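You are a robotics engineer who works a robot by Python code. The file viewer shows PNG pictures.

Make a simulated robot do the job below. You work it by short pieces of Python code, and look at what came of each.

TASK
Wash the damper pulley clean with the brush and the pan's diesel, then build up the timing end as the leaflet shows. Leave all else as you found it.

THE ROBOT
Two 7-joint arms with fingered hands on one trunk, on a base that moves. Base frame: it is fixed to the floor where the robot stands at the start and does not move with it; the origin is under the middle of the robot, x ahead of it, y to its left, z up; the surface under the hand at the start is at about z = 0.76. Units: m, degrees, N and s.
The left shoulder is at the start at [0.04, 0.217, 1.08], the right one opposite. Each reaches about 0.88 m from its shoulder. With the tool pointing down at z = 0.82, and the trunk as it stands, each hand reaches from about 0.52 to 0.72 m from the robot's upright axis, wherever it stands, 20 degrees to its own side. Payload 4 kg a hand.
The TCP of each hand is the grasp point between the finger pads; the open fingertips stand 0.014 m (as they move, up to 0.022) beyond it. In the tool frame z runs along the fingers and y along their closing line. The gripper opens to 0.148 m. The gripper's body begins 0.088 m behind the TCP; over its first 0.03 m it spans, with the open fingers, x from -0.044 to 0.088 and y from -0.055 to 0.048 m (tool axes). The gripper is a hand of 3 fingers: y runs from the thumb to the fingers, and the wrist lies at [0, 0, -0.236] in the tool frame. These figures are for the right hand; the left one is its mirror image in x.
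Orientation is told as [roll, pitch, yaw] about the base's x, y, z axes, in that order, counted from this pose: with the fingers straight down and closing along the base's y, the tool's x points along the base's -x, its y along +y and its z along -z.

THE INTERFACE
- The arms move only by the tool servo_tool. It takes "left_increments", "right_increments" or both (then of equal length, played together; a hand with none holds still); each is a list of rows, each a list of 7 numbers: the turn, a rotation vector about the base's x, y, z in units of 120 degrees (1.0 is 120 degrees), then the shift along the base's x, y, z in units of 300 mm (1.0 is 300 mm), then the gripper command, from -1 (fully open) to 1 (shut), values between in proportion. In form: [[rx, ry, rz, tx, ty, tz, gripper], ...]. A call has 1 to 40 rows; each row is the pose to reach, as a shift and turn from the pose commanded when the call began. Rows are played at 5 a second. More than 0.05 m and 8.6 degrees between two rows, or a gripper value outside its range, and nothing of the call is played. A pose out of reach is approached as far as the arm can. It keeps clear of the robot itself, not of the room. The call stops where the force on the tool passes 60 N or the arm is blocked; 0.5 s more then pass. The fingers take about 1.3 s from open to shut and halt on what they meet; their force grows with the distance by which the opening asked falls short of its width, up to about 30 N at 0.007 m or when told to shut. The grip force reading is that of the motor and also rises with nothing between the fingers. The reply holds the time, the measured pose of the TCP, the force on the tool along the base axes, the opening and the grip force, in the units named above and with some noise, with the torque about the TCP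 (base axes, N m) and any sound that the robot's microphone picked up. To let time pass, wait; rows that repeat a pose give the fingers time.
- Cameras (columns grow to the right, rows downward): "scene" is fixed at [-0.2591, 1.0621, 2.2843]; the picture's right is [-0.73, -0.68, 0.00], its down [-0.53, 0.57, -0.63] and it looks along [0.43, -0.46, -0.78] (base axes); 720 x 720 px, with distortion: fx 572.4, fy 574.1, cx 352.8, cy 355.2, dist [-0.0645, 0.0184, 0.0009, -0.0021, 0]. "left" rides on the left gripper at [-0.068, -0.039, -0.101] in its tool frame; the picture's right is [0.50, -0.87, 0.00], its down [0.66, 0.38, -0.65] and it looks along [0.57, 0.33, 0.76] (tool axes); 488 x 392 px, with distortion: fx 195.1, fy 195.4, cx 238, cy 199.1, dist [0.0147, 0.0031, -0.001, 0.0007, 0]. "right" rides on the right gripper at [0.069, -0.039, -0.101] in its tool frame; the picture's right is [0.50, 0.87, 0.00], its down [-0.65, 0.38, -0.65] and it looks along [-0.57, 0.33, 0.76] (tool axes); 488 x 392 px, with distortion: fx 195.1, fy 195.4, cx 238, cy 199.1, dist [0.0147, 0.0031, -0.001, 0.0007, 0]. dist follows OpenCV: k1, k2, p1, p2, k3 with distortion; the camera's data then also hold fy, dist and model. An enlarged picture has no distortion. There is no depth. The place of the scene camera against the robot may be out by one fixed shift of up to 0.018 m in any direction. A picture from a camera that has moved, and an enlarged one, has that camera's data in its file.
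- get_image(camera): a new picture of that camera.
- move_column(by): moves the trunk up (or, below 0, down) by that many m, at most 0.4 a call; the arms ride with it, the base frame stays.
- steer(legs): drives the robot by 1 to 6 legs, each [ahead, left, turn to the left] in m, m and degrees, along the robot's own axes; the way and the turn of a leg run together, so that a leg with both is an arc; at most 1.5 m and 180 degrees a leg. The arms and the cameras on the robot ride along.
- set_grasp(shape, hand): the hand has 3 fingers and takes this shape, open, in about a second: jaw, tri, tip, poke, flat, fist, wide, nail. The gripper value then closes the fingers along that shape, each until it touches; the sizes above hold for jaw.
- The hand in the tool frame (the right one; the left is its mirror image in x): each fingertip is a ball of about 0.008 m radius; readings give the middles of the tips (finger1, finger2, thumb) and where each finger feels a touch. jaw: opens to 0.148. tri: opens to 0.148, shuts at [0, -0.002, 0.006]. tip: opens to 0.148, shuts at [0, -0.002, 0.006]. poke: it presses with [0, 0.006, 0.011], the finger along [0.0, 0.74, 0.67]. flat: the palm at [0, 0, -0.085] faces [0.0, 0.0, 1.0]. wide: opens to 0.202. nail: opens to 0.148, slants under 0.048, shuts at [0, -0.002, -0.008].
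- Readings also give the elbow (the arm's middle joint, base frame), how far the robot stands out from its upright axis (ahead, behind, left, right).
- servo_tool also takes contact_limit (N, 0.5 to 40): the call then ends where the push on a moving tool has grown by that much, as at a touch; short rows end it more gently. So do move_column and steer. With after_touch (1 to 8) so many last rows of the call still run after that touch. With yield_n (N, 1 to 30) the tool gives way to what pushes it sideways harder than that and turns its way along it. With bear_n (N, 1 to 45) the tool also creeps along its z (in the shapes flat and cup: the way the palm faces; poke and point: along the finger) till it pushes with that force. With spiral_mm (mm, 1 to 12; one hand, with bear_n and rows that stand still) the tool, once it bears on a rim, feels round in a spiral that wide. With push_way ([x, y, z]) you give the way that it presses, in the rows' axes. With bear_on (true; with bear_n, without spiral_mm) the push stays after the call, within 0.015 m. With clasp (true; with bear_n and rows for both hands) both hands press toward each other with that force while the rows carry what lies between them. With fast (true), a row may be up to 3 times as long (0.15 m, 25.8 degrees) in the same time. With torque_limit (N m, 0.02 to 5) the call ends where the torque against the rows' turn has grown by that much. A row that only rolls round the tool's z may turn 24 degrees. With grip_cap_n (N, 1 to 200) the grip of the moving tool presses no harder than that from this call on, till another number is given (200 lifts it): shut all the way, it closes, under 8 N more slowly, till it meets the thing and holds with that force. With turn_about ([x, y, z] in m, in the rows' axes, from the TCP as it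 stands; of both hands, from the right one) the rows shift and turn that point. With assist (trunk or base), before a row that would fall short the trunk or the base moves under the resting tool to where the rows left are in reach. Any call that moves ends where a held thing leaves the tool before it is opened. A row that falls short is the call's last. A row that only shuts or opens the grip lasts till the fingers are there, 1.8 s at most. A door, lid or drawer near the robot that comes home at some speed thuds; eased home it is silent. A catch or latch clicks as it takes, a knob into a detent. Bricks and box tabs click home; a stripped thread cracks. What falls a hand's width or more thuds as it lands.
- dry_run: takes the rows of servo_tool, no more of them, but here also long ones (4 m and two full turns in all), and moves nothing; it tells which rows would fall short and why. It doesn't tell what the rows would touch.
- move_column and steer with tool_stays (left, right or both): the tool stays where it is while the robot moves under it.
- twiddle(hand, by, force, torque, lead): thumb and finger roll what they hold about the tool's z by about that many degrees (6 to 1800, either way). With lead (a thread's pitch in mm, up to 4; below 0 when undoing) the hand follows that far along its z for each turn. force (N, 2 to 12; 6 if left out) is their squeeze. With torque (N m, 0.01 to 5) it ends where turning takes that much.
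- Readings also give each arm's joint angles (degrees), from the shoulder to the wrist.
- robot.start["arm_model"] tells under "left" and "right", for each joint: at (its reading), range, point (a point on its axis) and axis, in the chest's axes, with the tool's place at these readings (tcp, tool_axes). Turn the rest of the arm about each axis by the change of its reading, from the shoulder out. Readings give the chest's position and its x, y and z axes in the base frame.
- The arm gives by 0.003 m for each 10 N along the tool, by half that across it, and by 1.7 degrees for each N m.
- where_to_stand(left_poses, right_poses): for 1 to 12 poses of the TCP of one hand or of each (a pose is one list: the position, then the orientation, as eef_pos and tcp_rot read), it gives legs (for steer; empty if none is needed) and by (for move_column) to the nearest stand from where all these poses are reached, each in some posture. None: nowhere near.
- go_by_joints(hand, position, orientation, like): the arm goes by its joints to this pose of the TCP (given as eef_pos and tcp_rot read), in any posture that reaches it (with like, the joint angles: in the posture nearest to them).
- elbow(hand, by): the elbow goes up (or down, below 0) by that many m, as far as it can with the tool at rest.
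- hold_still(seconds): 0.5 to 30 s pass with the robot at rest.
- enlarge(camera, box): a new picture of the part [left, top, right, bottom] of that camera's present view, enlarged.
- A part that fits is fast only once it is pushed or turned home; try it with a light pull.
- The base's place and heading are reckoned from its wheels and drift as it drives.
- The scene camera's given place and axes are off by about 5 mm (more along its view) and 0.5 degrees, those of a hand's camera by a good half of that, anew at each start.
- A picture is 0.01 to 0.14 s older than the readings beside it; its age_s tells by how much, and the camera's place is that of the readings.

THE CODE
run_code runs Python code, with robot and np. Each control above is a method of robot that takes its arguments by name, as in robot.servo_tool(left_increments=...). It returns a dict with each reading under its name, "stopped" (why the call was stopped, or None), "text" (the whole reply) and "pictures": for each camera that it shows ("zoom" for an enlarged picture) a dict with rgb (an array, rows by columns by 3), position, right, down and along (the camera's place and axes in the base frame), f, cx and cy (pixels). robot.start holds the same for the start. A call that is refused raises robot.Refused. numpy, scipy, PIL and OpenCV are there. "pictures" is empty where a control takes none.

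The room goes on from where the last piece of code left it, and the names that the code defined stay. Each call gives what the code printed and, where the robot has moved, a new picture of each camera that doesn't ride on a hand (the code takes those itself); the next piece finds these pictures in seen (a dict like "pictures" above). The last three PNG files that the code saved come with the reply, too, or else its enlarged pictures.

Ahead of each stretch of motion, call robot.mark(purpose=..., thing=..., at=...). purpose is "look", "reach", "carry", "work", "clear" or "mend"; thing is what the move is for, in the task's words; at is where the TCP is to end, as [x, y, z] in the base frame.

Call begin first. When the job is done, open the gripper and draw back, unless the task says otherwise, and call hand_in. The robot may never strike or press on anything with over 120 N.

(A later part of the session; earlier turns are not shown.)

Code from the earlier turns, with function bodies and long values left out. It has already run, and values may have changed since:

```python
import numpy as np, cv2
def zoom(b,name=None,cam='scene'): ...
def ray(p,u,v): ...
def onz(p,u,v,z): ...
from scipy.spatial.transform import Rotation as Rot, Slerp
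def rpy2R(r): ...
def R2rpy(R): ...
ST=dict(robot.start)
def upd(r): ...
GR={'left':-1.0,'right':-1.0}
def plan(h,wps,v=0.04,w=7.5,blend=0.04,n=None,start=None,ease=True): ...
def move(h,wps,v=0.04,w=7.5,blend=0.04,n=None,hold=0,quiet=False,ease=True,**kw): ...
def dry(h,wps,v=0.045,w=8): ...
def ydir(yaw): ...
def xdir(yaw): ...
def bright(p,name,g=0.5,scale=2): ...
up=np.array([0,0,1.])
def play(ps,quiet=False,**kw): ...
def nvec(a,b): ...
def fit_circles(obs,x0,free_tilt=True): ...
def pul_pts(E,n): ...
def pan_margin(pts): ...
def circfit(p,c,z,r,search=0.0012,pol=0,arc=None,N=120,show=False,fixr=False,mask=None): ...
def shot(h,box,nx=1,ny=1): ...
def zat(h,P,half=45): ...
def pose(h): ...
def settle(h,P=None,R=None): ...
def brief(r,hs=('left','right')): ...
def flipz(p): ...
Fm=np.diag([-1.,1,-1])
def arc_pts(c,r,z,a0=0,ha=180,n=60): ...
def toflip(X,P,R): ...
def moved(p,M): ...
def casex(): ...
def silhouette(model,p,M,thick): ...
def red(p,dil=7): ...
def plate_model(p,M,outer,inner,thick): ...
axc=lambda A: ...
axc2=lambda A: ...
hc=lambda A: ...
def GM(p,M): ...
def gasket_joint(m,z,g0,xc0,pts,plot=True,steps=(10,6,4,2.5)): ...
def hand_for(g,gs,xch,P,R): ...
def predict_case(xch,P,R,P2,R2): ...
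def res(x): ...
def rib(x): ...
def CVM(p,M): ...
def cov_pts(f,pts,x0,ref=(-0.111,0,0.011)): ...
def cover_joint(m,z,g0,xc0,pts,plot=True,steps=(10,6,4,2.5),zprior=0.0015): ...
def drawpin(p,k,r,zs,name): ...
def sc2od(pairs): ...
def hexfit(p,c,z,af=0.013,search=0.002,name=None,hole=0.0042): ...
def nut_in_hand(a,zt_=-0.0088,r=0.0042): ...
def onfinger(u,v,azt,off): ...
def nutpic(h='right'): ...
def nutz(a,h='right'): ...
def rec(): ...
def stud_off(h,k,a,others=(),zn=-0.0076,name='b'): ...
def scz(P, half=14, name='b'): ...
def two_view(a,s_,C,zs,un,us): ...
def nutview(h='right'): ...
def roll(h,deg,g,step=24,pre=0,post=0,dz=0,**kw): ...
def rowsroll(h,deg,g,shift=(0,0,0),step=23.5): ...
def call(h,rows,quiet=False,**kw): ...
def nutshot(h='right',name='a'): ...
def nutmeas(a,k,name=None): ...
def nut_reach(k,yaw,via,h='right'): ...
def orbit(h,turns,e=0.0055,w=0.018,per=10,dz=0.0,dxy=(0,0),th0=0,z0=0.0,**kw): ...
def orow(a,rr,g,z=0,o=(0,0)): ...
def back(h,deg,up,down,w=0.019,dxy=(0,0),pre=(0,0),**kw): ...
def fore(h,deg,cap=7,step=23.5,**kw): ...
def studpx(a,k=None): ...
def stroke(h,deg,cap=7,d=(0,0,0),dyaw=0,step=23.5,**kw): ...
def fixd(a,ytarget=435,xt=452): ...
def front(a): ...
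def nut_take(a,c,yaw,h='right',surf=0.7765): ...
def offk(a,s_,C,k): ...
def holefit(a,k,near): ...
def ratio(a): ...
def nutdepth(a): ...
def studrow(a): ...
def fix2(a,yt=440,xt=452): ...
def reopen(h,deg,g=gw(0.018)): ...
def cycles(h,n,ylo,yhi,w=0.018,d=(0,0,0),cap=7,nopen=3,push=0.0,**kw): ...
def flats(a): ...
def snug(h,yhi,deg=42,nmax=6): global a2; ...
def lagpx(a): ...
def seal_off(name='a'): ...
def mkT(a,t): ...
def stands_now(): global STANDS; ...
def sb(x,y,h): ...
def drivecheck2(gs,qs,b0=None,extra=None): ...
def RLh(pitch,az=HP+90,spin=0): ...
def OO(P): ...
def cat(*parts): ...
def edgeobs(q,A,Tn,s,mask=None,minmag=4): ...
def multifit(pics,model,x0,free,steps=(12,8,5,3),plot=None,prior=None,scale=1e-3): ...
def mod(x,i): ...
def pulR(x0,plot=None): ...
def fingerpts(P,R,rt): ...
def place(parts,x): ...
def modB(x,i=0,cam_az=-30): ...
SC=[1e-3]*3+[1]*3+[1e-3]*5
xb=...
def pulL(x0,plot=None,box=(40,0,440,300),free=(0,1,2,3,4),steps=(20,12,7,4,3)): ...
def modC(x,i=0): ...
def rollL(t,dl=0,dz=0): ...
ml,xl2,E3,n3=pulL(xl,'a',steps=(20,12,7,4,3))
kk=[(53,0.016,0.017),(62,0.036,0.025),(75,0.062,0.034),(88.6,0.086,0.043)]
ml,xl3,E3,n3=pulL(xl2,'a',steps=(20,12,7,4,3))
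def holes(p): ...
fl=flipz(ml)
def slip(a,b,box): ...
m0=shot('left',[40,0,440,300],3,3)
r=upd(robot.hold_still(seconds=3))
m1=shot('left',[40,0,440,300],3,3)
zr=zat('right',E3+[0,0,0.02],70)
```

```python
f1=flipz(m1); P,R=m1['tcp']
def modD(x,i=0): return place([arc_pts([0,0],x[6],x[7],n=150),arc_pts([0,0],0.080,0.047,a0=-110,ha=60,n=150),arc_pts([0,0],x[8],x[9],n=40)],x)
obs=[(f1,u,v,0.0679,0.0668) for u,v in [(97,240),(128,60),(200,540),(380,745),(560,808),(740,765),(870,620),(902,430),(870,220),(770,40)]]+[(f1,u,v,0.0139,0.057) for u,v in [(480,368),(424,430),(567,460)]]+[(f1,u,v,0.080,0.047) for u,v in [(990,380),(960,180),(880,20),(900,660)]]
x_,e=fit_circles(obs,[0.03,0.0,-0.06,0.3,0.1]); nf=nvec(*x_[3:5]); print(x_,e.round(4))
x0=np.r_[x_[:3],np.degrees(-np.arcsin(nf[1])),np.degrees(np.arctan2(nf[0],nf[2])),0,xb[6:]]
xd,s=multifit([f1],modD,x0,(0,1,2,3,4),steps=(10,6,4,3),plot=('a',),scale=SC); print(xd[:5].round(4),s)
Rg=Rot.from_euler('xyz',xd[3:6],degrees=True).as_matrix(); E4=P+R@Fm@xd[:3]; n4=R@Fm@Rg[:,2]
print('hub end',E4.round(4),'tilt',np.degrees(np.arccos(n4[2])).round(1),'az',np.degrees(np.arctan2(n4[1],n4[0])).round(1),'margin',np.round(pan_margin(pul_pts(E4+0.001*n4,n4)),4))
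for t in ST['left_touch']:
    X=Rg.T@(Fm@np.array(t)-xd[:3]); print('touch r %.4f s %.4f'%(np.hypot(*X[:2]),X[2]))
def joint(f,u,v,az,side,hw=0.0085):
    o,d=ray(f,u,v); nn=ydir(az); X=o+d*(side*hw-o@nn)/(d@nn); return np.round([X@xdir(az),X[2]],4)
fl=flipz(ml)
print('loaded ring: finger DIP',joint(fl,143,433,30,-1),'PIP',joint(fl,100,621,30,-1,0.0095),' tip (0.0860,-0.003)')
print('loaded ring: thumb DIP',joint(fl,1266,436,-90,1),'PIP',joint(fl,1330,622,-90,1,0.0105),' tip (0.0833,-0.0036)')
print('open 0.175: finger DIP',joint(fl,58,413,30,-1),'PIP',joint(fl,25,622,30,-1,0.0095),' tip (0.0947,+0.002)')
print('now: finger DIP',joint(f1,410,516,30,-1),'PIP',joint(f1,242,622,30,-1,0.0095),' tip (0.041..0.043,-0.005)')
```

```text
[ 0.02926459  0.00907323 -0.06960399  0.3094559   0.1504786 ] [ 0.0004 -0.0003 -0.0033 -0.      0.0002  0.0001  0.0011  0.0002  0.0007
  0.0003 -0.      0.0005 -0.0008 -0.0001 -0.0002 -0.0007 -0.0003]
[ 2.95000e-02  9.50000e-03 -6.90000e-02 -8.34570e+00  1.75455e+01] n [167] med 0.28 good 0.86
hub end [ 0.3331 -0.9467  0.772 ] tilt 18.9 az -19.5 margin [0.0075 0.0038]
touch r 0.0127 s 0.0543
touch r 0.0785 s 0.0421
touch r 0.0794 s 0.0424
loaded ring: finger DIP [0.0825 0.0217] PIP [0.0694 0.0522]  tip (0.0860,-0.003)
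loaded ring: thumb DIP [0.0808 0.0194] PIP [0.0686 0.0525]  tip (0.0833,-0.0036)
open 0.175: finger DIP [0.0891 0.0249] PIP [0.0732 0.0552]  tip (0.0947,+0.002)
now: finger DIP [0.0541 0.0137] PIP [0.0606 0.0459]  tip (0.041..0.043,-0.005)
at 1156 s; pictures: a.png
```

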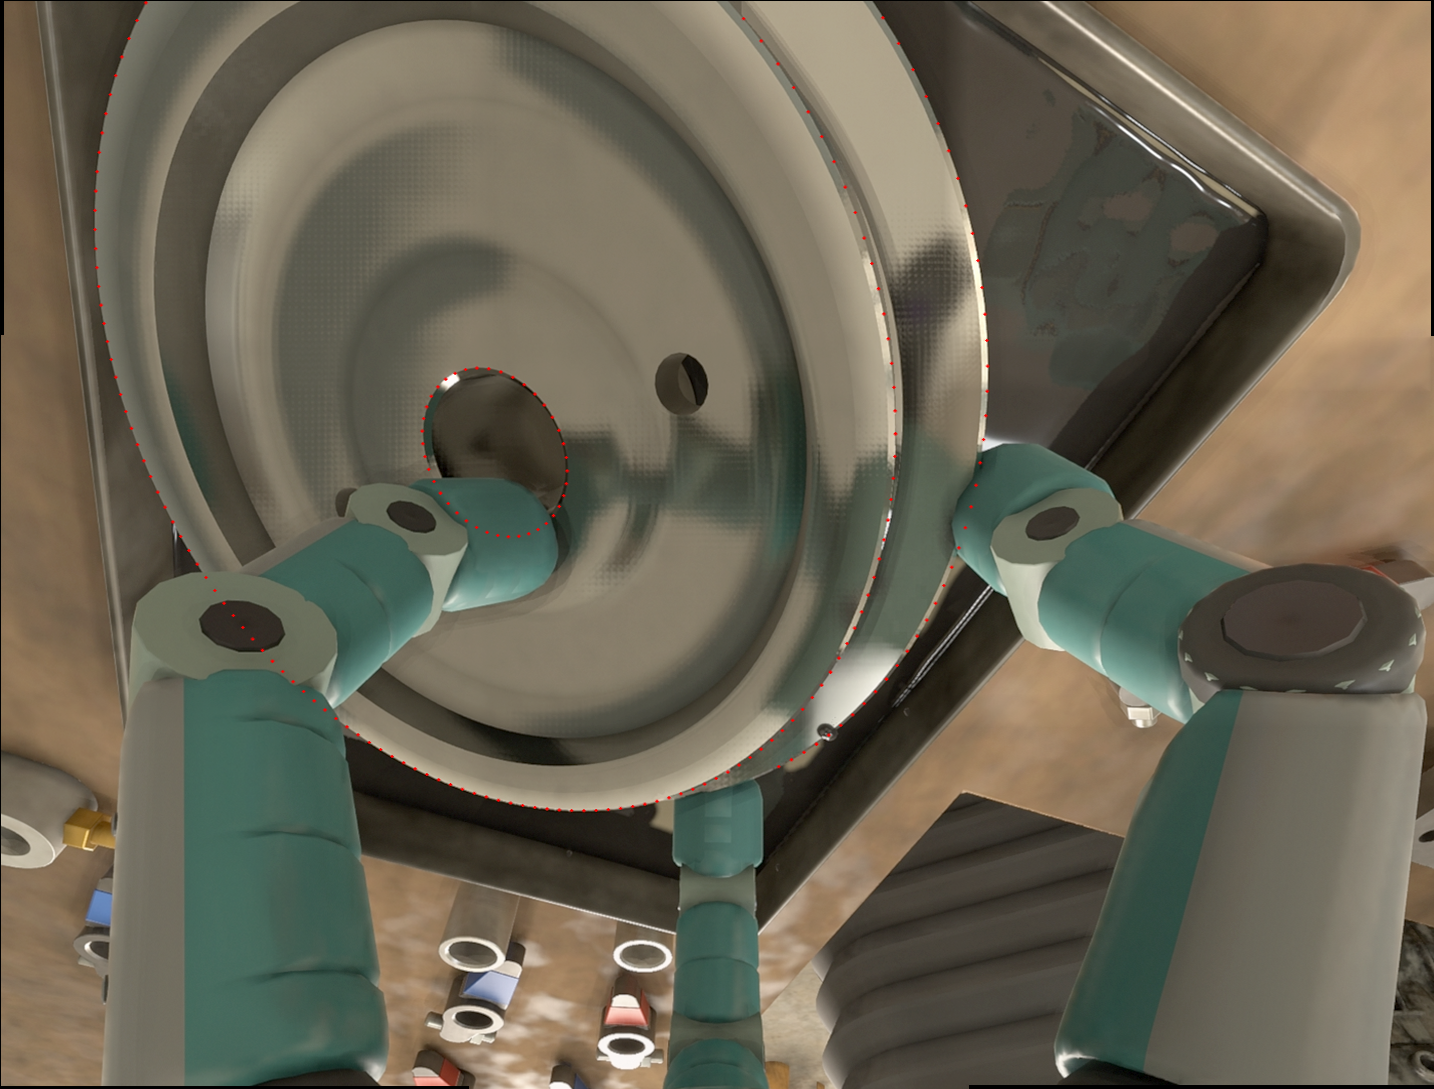

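```python
azt=np.degrees(np.arctan2(n4[1],n4[0])); tl=np.degrees(np.arccos(n4[2])); ud=np.cos(np.radians(tl))*xdir(azt)-np.sin(np.radians(tl))*up
pv=E4+0.0185*ud; ax_=ydir(azt); print(pv)
Pl,Rl=m1['tcp']; settle('left',Pl,Rl)
def rightL(t):
    Q=Rot.from_rotvec(-ax_*np.radians(t)).as_matrix(); return pv+Q@(Pl-pv),Q@Rl,pv+Q@(E4-pv),Q@n4
print([np.round(v,3) for v in (rightL(tl)[0],rightL(tl)[2],rightL(tl)[3])],R2rpy(rightL(tl)[1]))
wp=[(*rightL(t)[:2],None) for t in (6,12,tl-0.5)]; dry('left',wp)
robot.mark(purpose='mend',thing='damper pulley',at=wp[-1][0].round(3).tolist())
r=move('left',wp,v=0.006,w=4,blend=0.003,contact_limit=15); print(r['left_fingertips'])
m1=shot('left',[40,0,440,300],3,3); f1=flipz(m1); P,R=m1['tcp']
xd,s=multifit([f1],modD,xd,(0,1,2,3,4),steps=(25,15,10,6,4,3),plot=('a',),scale=SC); print(xd[:5].round(4),s)
Rg=Rot.from_euler('xyz',xd[3:6],degrees=True).as_matrix(); E5=P+R@Fm@xd[:3]; n5=R@Fm@Rg[:,2]
print('hub end',E5.round(4),'tilt',np.degrees(np.arccos(n5[2])).round(1),'az',np.degrees(np.arctan2(n5[1],n5[0])).round(1),'margin',np.round(pan_margin(pul_pts(E5+0.001*n5,n5)),4))
```

```text
[ 0.3496368  -0.95255518  0.7660359 ]
[array([ 0.285, -0.924,  0.821]), array([ 0.332, -0.946,  0.766]), array([-0.,  0.,  1.])] [  8.74676604 -17.35377324 -48.34847827]
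dry: every row is in reach
left fingertips at the last pose, as now bent (base frame): [[0.332, -0.932, 0.82], [0.286, -0.879, 0.8], [0.257, -0.958, 0.798]]
t=1157.5 stop=None
 left P=[0.2886, -0.9229, 0.819] rot=[8.6, -17.4, -48.0] F=[-6.3, 4.0, 3.8] T=[-0.22, -0.07, 0.07] w=0.0755 gf=29.7
 | left_touch: [[-0.0399, 0.0226, 0.0149], [0.0275, 0.0273, 0.007], [-0.0018, -0.045, 0.0055]]
 | stops so far: 3, the hardest at 83 N
[[-0.0401, 0.021, 0.0069], [0.0329, 0.0274, 0.0058], [0.0003, -0.0485, 0.0056]]
[ 3.42000e-02  1.02000e-02 -6.90000e-02 -7.92520e+00  1.75512e+01] n [156] med 0.25 good 0.94
hub end [ 0.3384 -0.9502  0.7657] tilt 0.4 az -141.2 margin [0.0073 0.0036]
at 1158 s; pictures: scene, a.png
```

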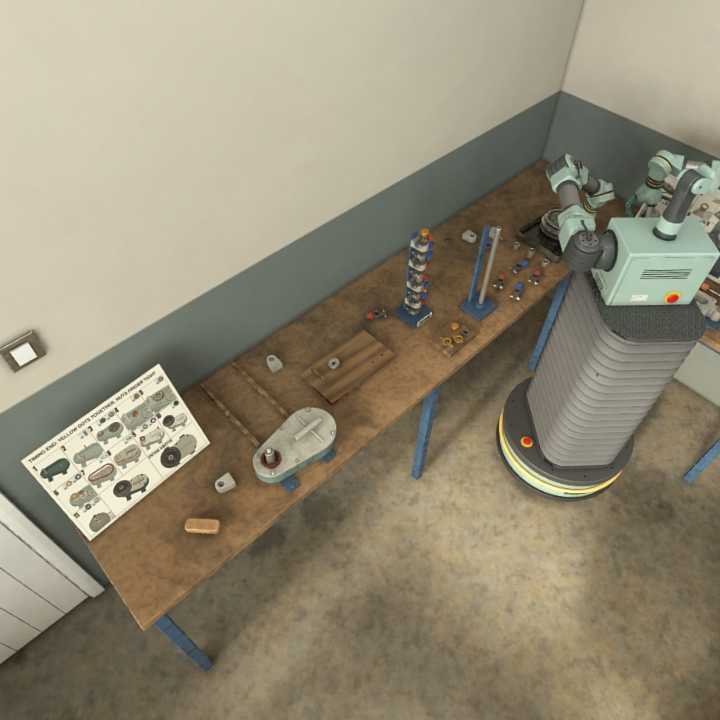

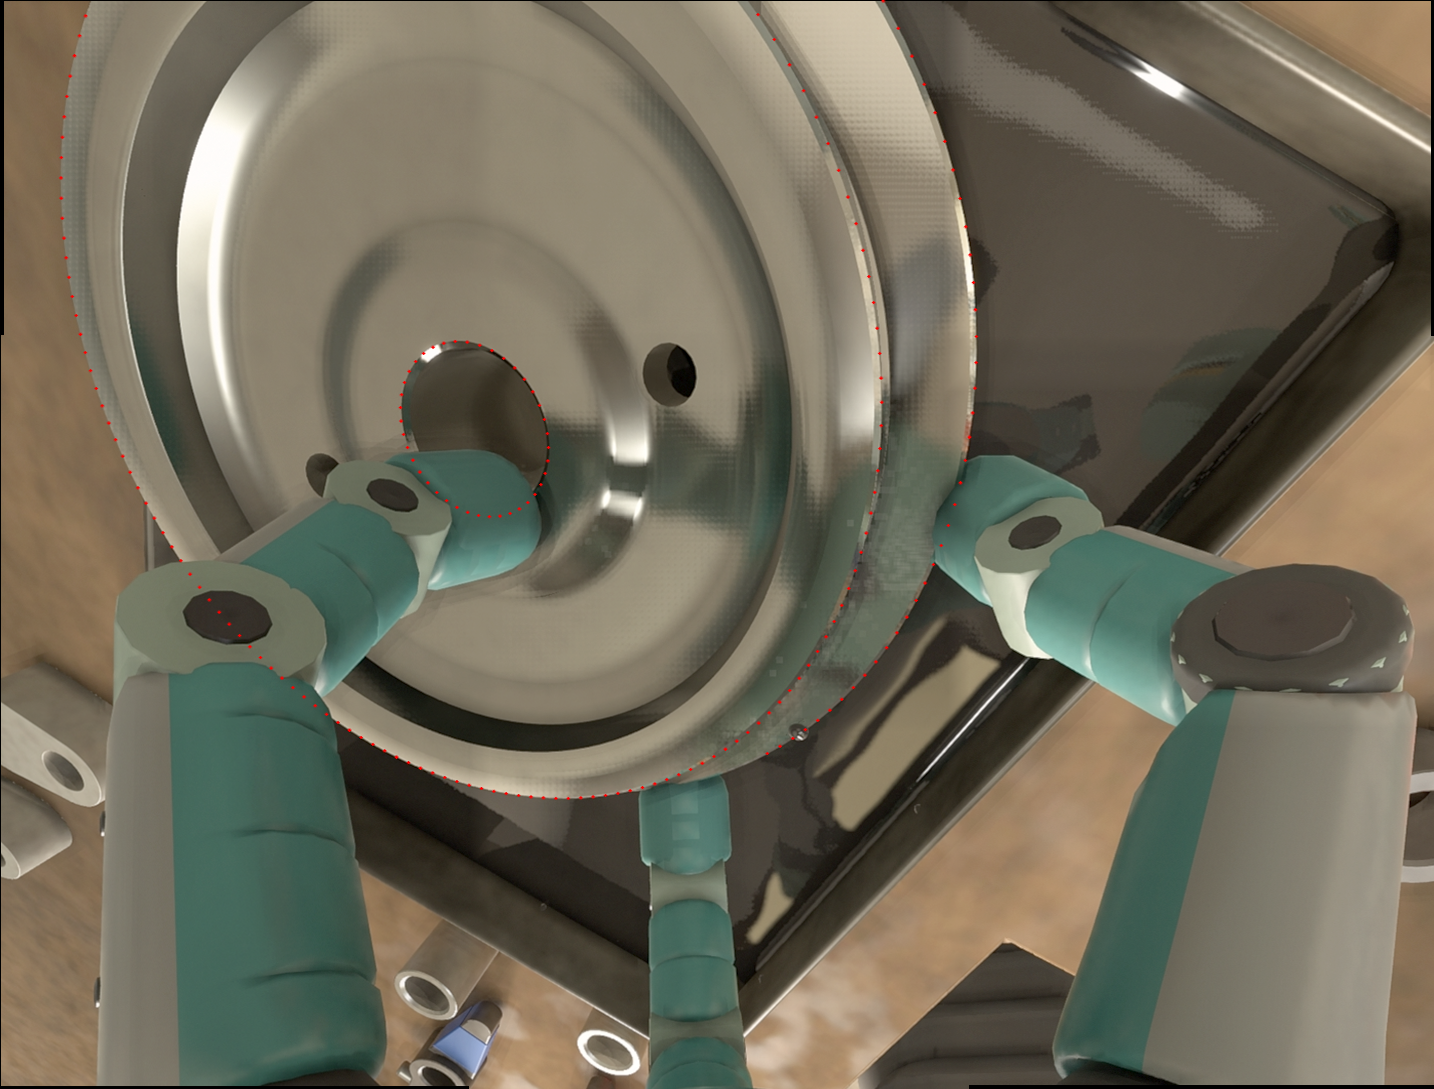

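```python
Pl,Rl=m1['tcp']; settle('left',Pl,Rl); YB=-47.0
def tipsat(P,R,w):
    r_=0.008+w/2; return np.array([P+R@np.array([r_*np.cos(a),r_*np.sin(a),0.006]) for a in np.radians([-90,30,150])])
def gapP(pts,E_):
    s_=pts[:,2]-E_[2]; rr=np.linalg.norm(pts[:,:2]-E_[:2],axis=1)
    a=np.hypot(np.clip(s_-0.047,0,None),np.clip(rr-0.080,0,None)); b_=np.hypot(np.clip(s_-0.067,0,None),np.clip(np.abs(rr-0.0615)-0.0065,0,None)); c_=np.hypot(np.clip(s_-0.057,0,None),np.clip(rr-0.06,0,None))
    return (np.minimum(np.minimum(a,b_),c_)-0.008).round(3)
gW=lambda w:1-2*w/0.202
Rh=Rot.from_matrix([Rl,rpy2R([0,0,YB])]).mean().as_matrix()
w1=[(Pl+[-0.002,0.001,0.005],Rl,gW(0.092))]
w2=[(Pl+[0.006,-0.003,0.028],Rl,gW(0.11)),([*(0.45*Pl+0.55*E5)[:2],0.862],Rh,gW(0.138)),([*E5[:2],0.857],[0,0,YB],gW(0.152))]
GR['left']=gW(0.076)
ps=plan('left',w1,n=2,ease=False); GR['left']=gW(0.092); ps+=plan('left',w2,v=0.018,w=6,blend=0.012,start=ps[-1][:2])
for P_,R_,g_ in ps: print(P_.round(3),gapP(tipsat(P_,R_,0.101*(1-g_)),E5),round(pan_margin(tipsat(P_,R_,0.101*(1-g_)))[0]-0.01,3))
robot.mark(purpose='mend',thing='damper pulley',at=[float(E5[0]),float(E5[1]),0.829])
r=play({'left':ps}); print(r['left_fingertips'],r['left_joint angles'])
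ml=shot('left',[40,0,440,300],3,3); fl=flipz(ml); P,R=ml['tcp']
xl,s=multifit([fl],modC,np.r_[toflip(E5,P,R),0,0,0,xb[6:]],(0,1,2,3,4),steps=(25,15,10,6,4,3),plot=('a',),scale=SC); print(xl[:5].round(4),s,(P+R@Fm@xl[:3]).round(4))
```

```text
[ 0.287 -0.924  0.822] [-0.003  0.006  0.002] 0.028
[ 0.286 -0.924  0.824] [0.001 0.011 0.006] 0.026
[ 0.289 -0.925  0.831] [0.002 0.011 0.014] 0.031
[ 0.294 -0.928  0.844] [0.011 0.015 0.029] 0.041
[ 0.304 -0.933  0.854] [0.014 0.021 0.033] 0.052
[ 0.315 -0.938  0.86 ] [0.017 0.022 0.027] 0.053
[ 0.327 -0.944  0.86 ] [0.017 0.019 0.02 ] 0.053
[ 0.335 -0.948  0.858] [0.016 0.017 0.016] 0.051
[ 0.338 -0.95   0.857] [0.016 0.016 0.016] 0.049
t=1160.7 stop=None
 left P=[0.3426, -0.9455, 0.8483] rot=[0.4, 0.8, -47.6] F=[0.0, -0.3, -0.6] T=[0.0, 0.0, -0.01] w=0.1499 gf=0.1
 | stops so far: 3, the hardest at 83 N
[[-0.0719, 0.042, 0.0046], [0.0731, 0.0418, 0.0057], [0.0004, -0.0834, 0.0047]] [94.3, 0.8, -120.3, 49.5, -90.3, 84.4, -69.3]
[ 4.000e-04 -4.900e-03 -8.420e-02 -2.193e-01 -4.145e-01] n [200] med 0.26 good 0.88 [ 0.3394 -0.9482  0.767 ]
at 1161 s; pictures: scene, a.png
```

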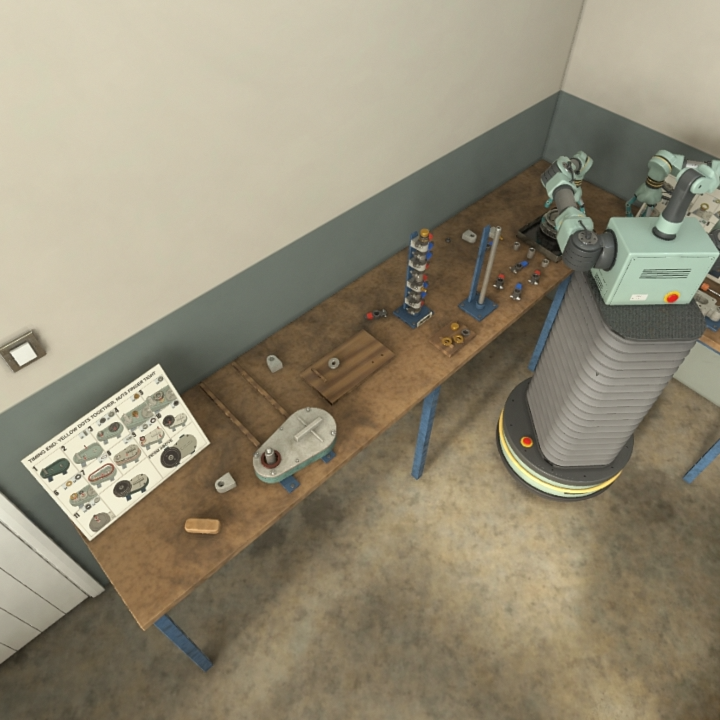

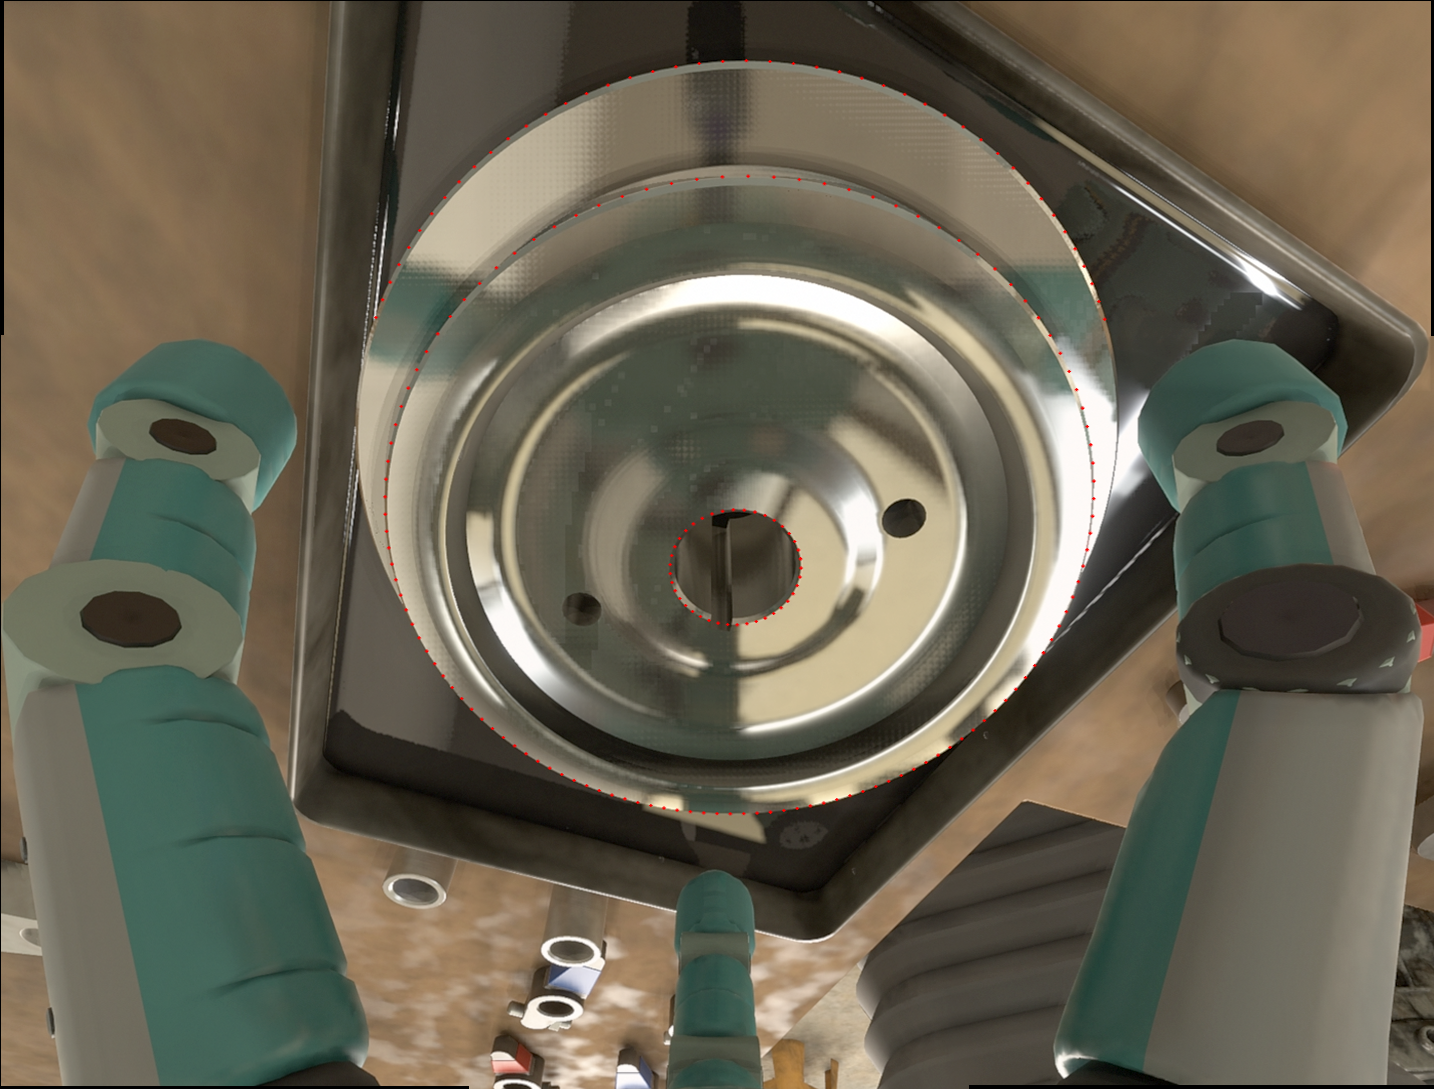

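```python
E5=P+R@Fm@xl[:3]; settle('left',P,R)
r=move('left',[(E5+[0,0,0.080],[0,0,YB],gW(0.148)),(E5+[0,0,0.0632],None,None)],v=0.007,blend=0.003,contact_limit=3); print(r['left_fingertips'])
El,nl=E5,up
ml,xl,E2,n2=pulL(None,'a')
zr=zat('right',E5+[0,0,0.05],55); bright(zr,'b',0.7,2)
```

```text
t=1162.4 stop=None
 left P=[0.3388, -0.9488, 0.8287] rot=[-0.1, 0.1, -47.0] F=[-0.4, 0.1, -0.5] T=[0.0, 0.01, -0.02] w=0.1482 gf=0.1
 | stops so far: 3, the hardest at 83 N
[[-0.0716, 0.0411, 0.006], [0.0713, 0.0409, 0.0067], [0.0002, -0.0817, 0.0058]]
in hand [ 0.0002 -0.0001 -0.0633] [0.35 0.36] n [196] med 0.26 good 0.88 
 hub end [ 0.3394 -0.9503  0.7662] tilt 179.6 az -79.1
at 1162 s; pictures: scene, a.png, b.png
```

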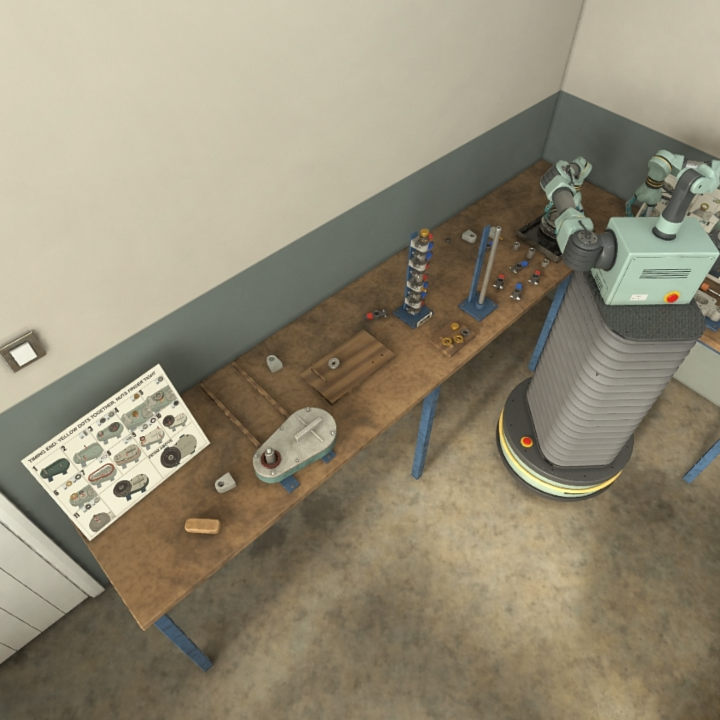

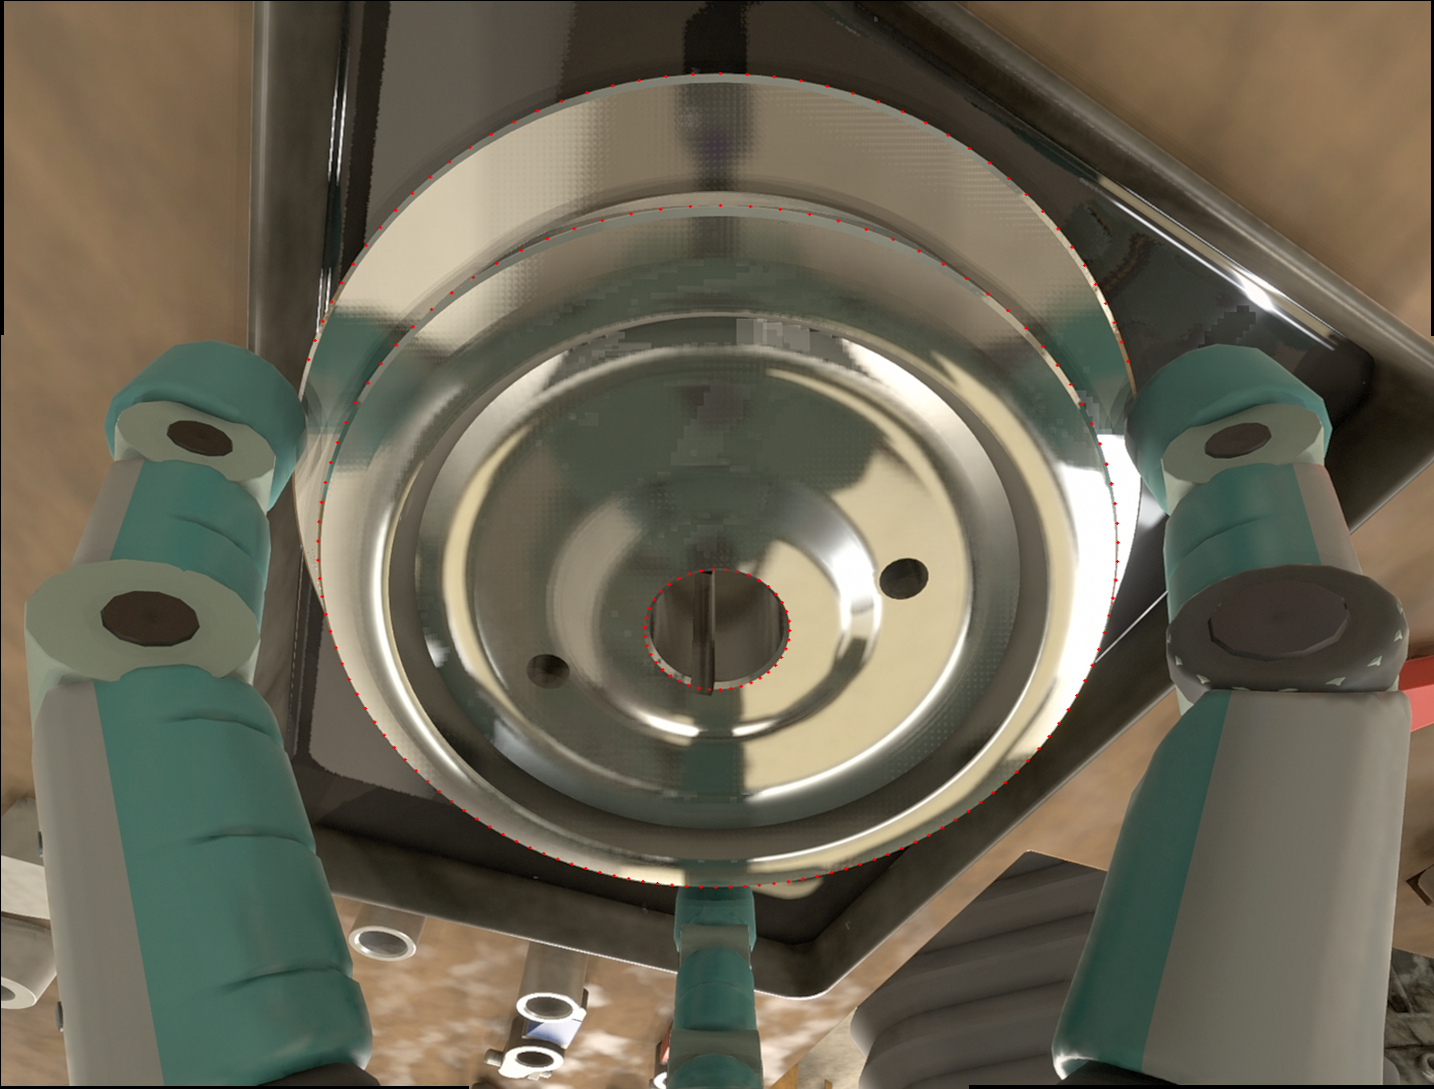

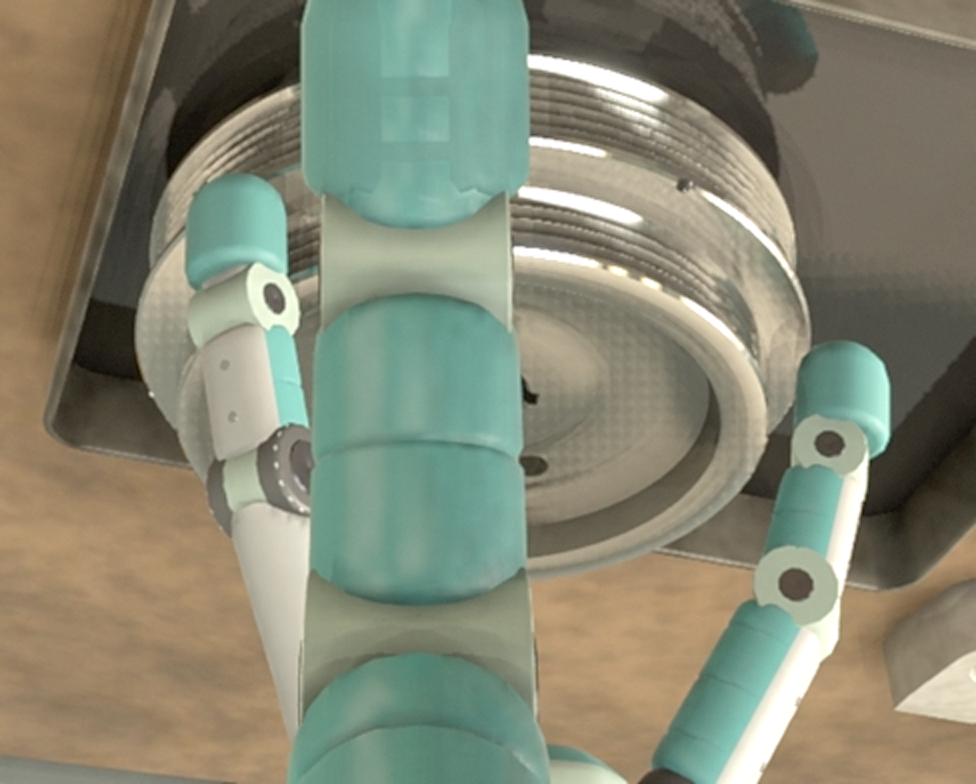

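```python
r=call('left',[[0,0,0,0,0,0,1.0]]*2); print(r['left_fingertips'])
ma,xa,_,_=pulL(xl,None,steps=(8,5,3))
fa=flipz(ma); bright(ma,'a',0.7,1)
r=call('left',[[0,0,0,0,0,z/0.3,1.0] for z in (0.002,0.005,0.008,0.010,0.011,0.011,0.011,0.011)]); print(r['left_fingertips'])
mb,xb2,_,_=pulL(xa,'b',steps=(8,5,3))
```

```text
t=1163.8 stop=None
 left P=[0.3387, -0.9491, 0.8287] rot=[-0.2, 0.2, -47.3] F=[0.4, -0.7, 0.2] T=[-0.02, 0.04, -0.04] w=0.1301 gf=30.1
 | left_mean force: [0.17, -0.3, -0.06]
 | left_touch: [[-0.0577, 0.034, 0.0058], [0.0581, 0.034, 0.0069], [-0.0006, -0.068, 0.0008]]
 | stops so far: 3, the hardest at 83 N
[[-0.0621, 0.0363, 0.0062], [0.0622, 0.0353, 0.0072], [0.0001, -0.0733, 0.0064]]
in hand [-0.0001 -0.0005 -0.063 ] [0.33 0.32] n [188] med 0.26 good 0.91 
 hub end [ 0.3387 -0.9505  0.7664] tilt 179.6 az -73.7
t=1165.5 stop=None
 left P=[0.3396, -0.9499, 0.8318] rot=[0.0, 0.3, -47.1] F=[-0.5, 0.1, -23.6] T=[0.03, -0.02, 0.01] w=0.1292 gf=30.0
 | left_mean force: [0.48, 0.31, -22.49]
 | left_touch: [[-0.0577, 0.0334, 0.0061], [0.0579, 0.0335, 0.0076], [0.0004, -0.0695, 0.0008]]
 | stops so far: 3, the hardest at 83 N
[[-0.0621, 0.0363, 0.0062], [0.0622, 0.0353, 0.0072], [-0.0001, -0.0727, 0.007]]
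in hand [-0.0004 -0.0004 -0.064 ] [0.26 0.33] n [187] med 0.28 good 0.91 
 hub end [ 0.3386 -0.9499  0.7696] tilt 179.5 az -61.6
at 1166 s; pictures: scene, a.png, b.png
```

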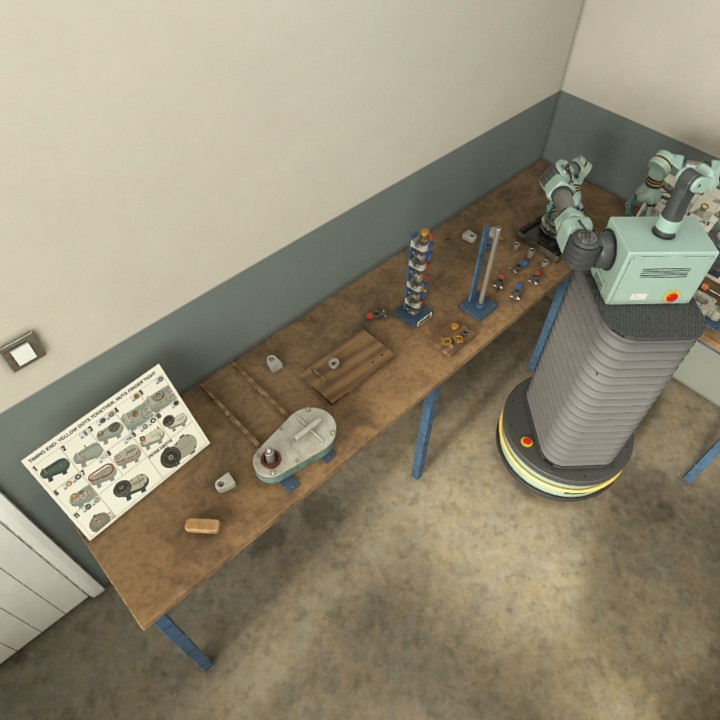

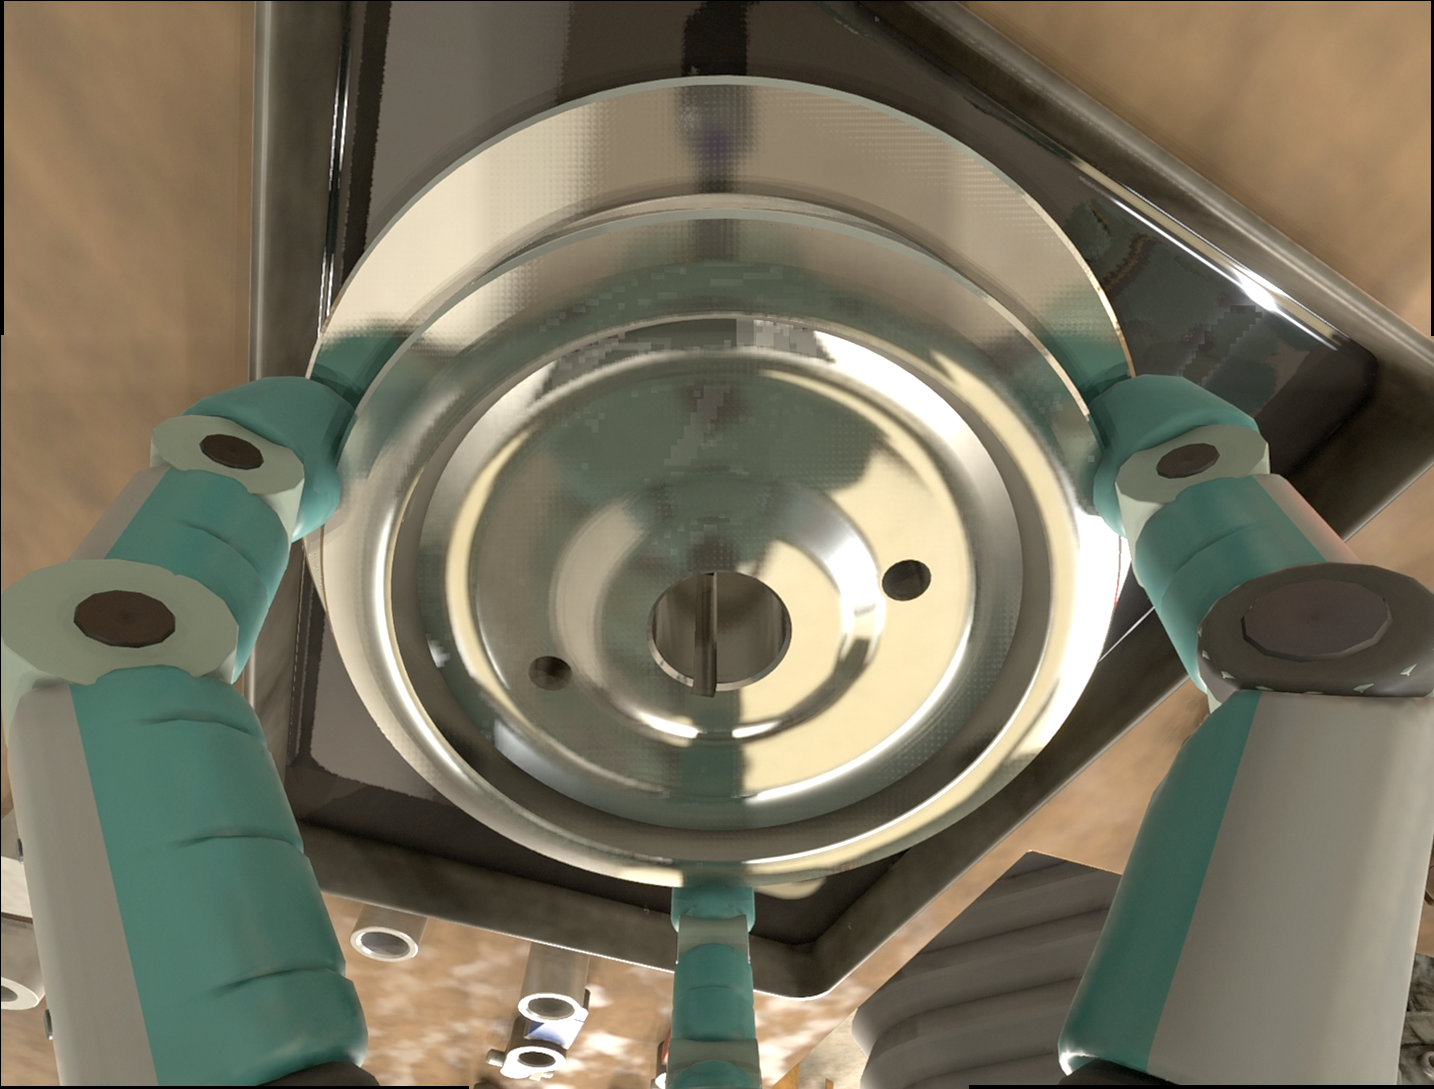

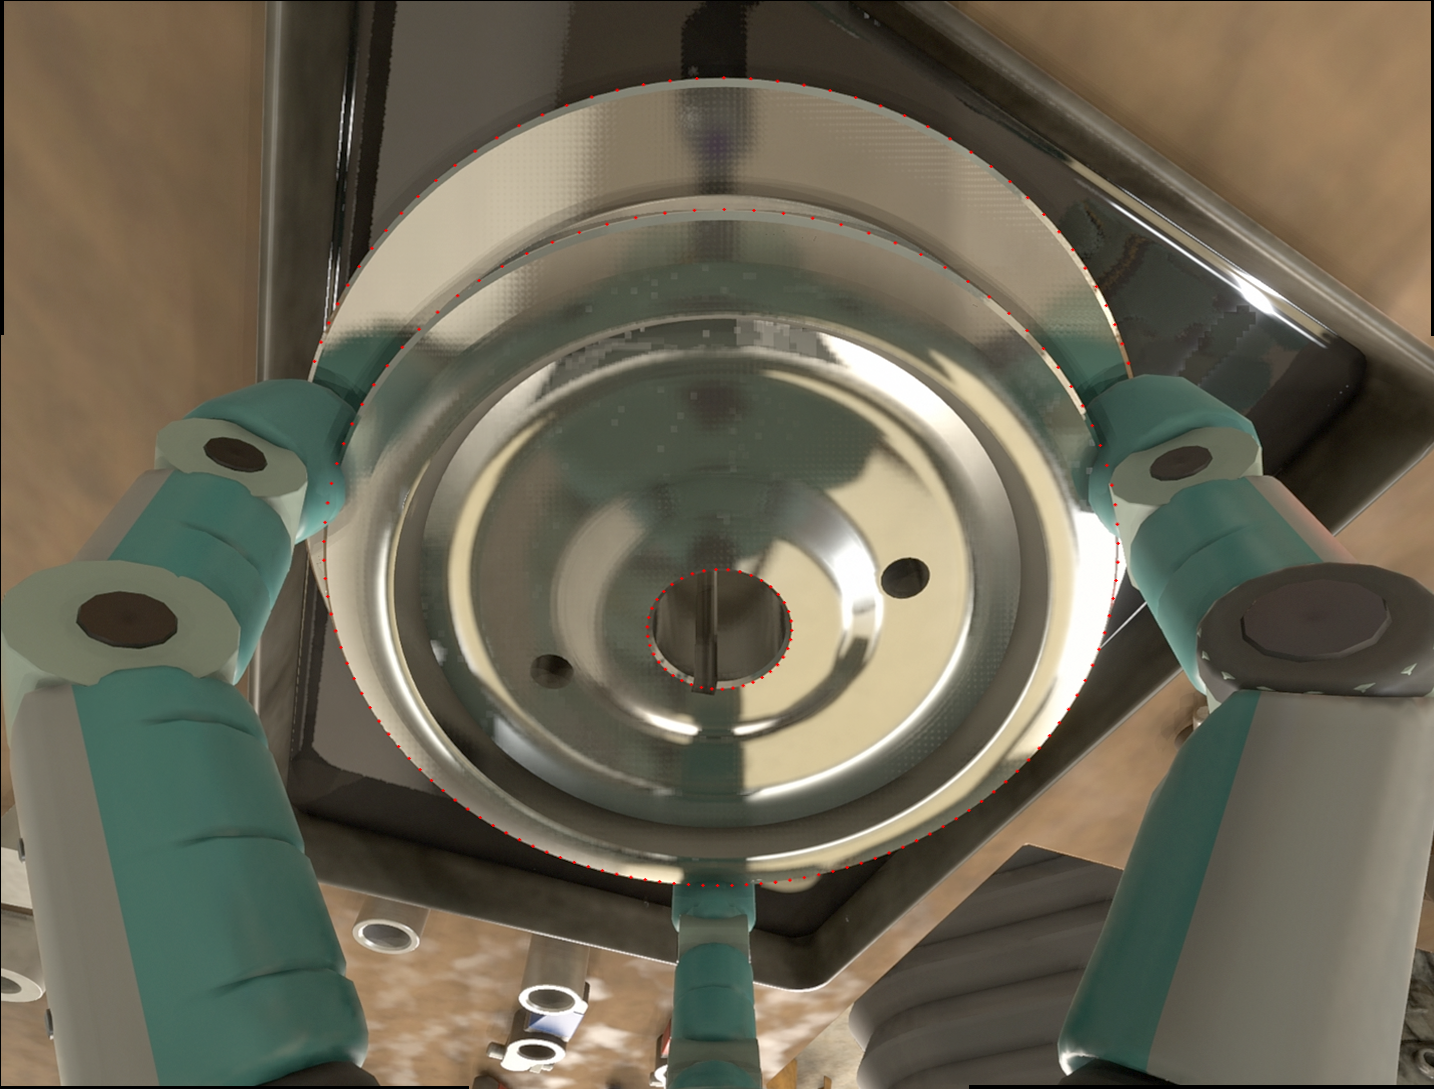

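```python
r=upd(robot.hold_still(seconds=4)); brief(r,('left',)); print(r['left_fingertips'])
mc,xc,_,_=pulL(xb2,None,steps=(8,5,3))
BX=[(500,630,600,715),(855,535,955,620),(630,555,810,710),(620,40,820,120)]
print([slip(mb,mc,bx).tolist() for bx in BX],[slip(ma,mb,bx).tolist() for bx in BX])
cv2.imwrite('a.png',cv2.cvtColor(np.asarray(mc['rgb'])[300:760,100:1340],cv2.COLOR_RGB2BGR))
```

```text
t=1169.5 stop=None
 left P=[0.3395, -0.9502, 0.8316] rot=[0.0, 0.3, -47.1] F=[0.0, -0.3, -22.8] T=[-0.02, -0.06, 0.0] w=0.1292 gf=29.8
 | left_mean force: [-0.03, 0.06, -22.62]
 | left_touch: [[-0.0576, 0.0342, 0.0056], [0.0575, 0.0328, 0.0067], [0.0002, -0.069, 0.0009]]
 | stops so far: 3, the hardest at 83 N
[[-0.0621, 0.0363, 0.0062], [0.0622, 0.0353, 0.0072], [-0.0001, -0.0727, 0.007]]
in hand [-0.0004 -0.0004 -0.064 ] [0.28 0.32] n [185] med 0.27 good 0.92 
 hub end [ 0.3386 -0.9501  0.7694] tilt 179.5 az -64.0
[[0.02, -0.06], [-0.08, 0.02], [-0.05, -0.07], [-0.04, -0.05]] [[0.97, -1.49], [-0.98, -2.12], [-0.2, -2.03], [-0.12, 0.67]]
at 1170 s; pictures: scene, a.png
```

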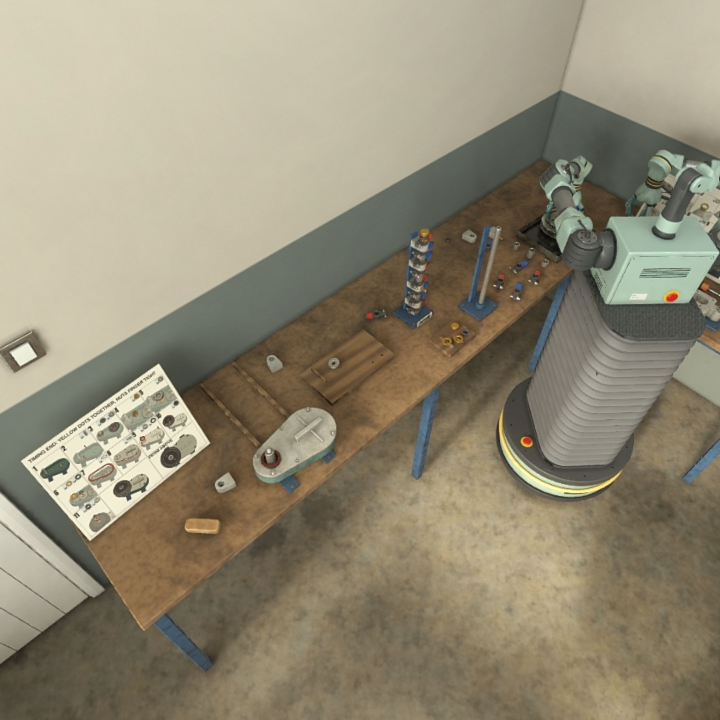

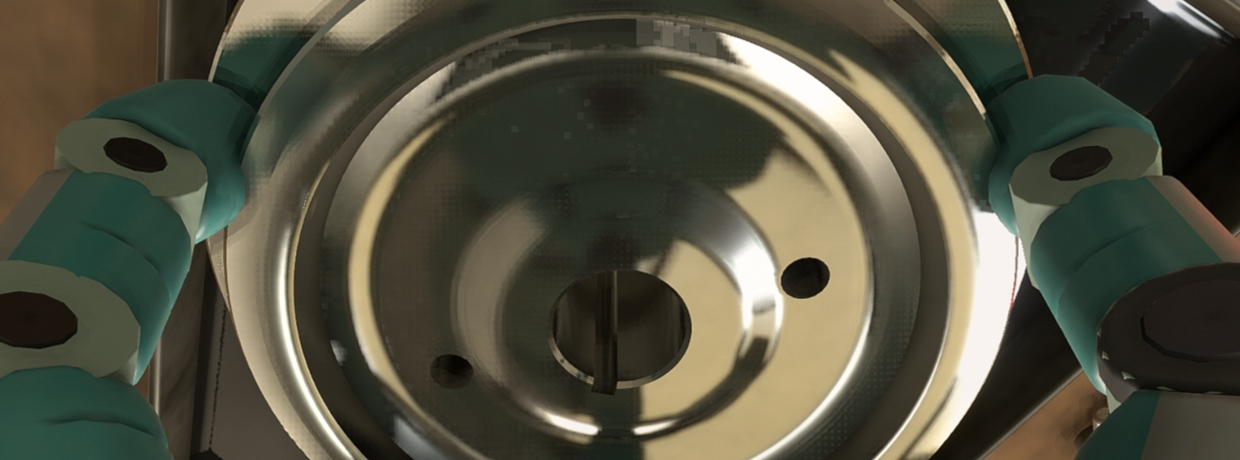

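```python
robot.mark(purpose='carry',thing='damper pulley',at=[0.49,0.605,0.885])
r=call('left',[[0,0,0,-0.004/0.3,0.004/0.3,0.049/0.3,1.0]]); print(r['left_fingertips'])
md,xd2,_,_=pulL(xc,None,steps=(8,5,3))
print([slip(mc,md,bx).tolist() for bx in BX])
zr=zat('right',pose('left')[0]+[0,0,-0.03],60); bright(zr,'b',0.7,2)
```

```text
t=1170.3 stop=None
 left P=[0.3353, -0.9457, 0.8862] rot=[0.0, 0.3, -47.1] F=[1.0, 0.3, -20.8] T=[0.01, 0.0, 0.0] w=0.1293 gf=30.1
 | left_touch: [[-0.0579, 0.0347, 0.0055], [0.0579, 0.0325, 0.0066], [0.0001, -0.0687, 0.0013]]
 | stops so far: 3, the hardest at 83 N
[[-0.0621, 0.0363, 0.0062], [0.0622, 0.0353, 0.0072], [-0.0001, -0.0727, 0.007]]
in hand [-0.0006 -0.0005 -0.0642] [0.27 0.38] n [187] med 0.31 good 0.84 
 hub end [ 0.335  -0.9462  0.8236] tilt 179.5 az -63.6
[[1.16, 0.49], [0.34, -0.01], [0.66, 0.28], [0.19, 2.0]]
at 1170 s; pictures: scene, b.png
```

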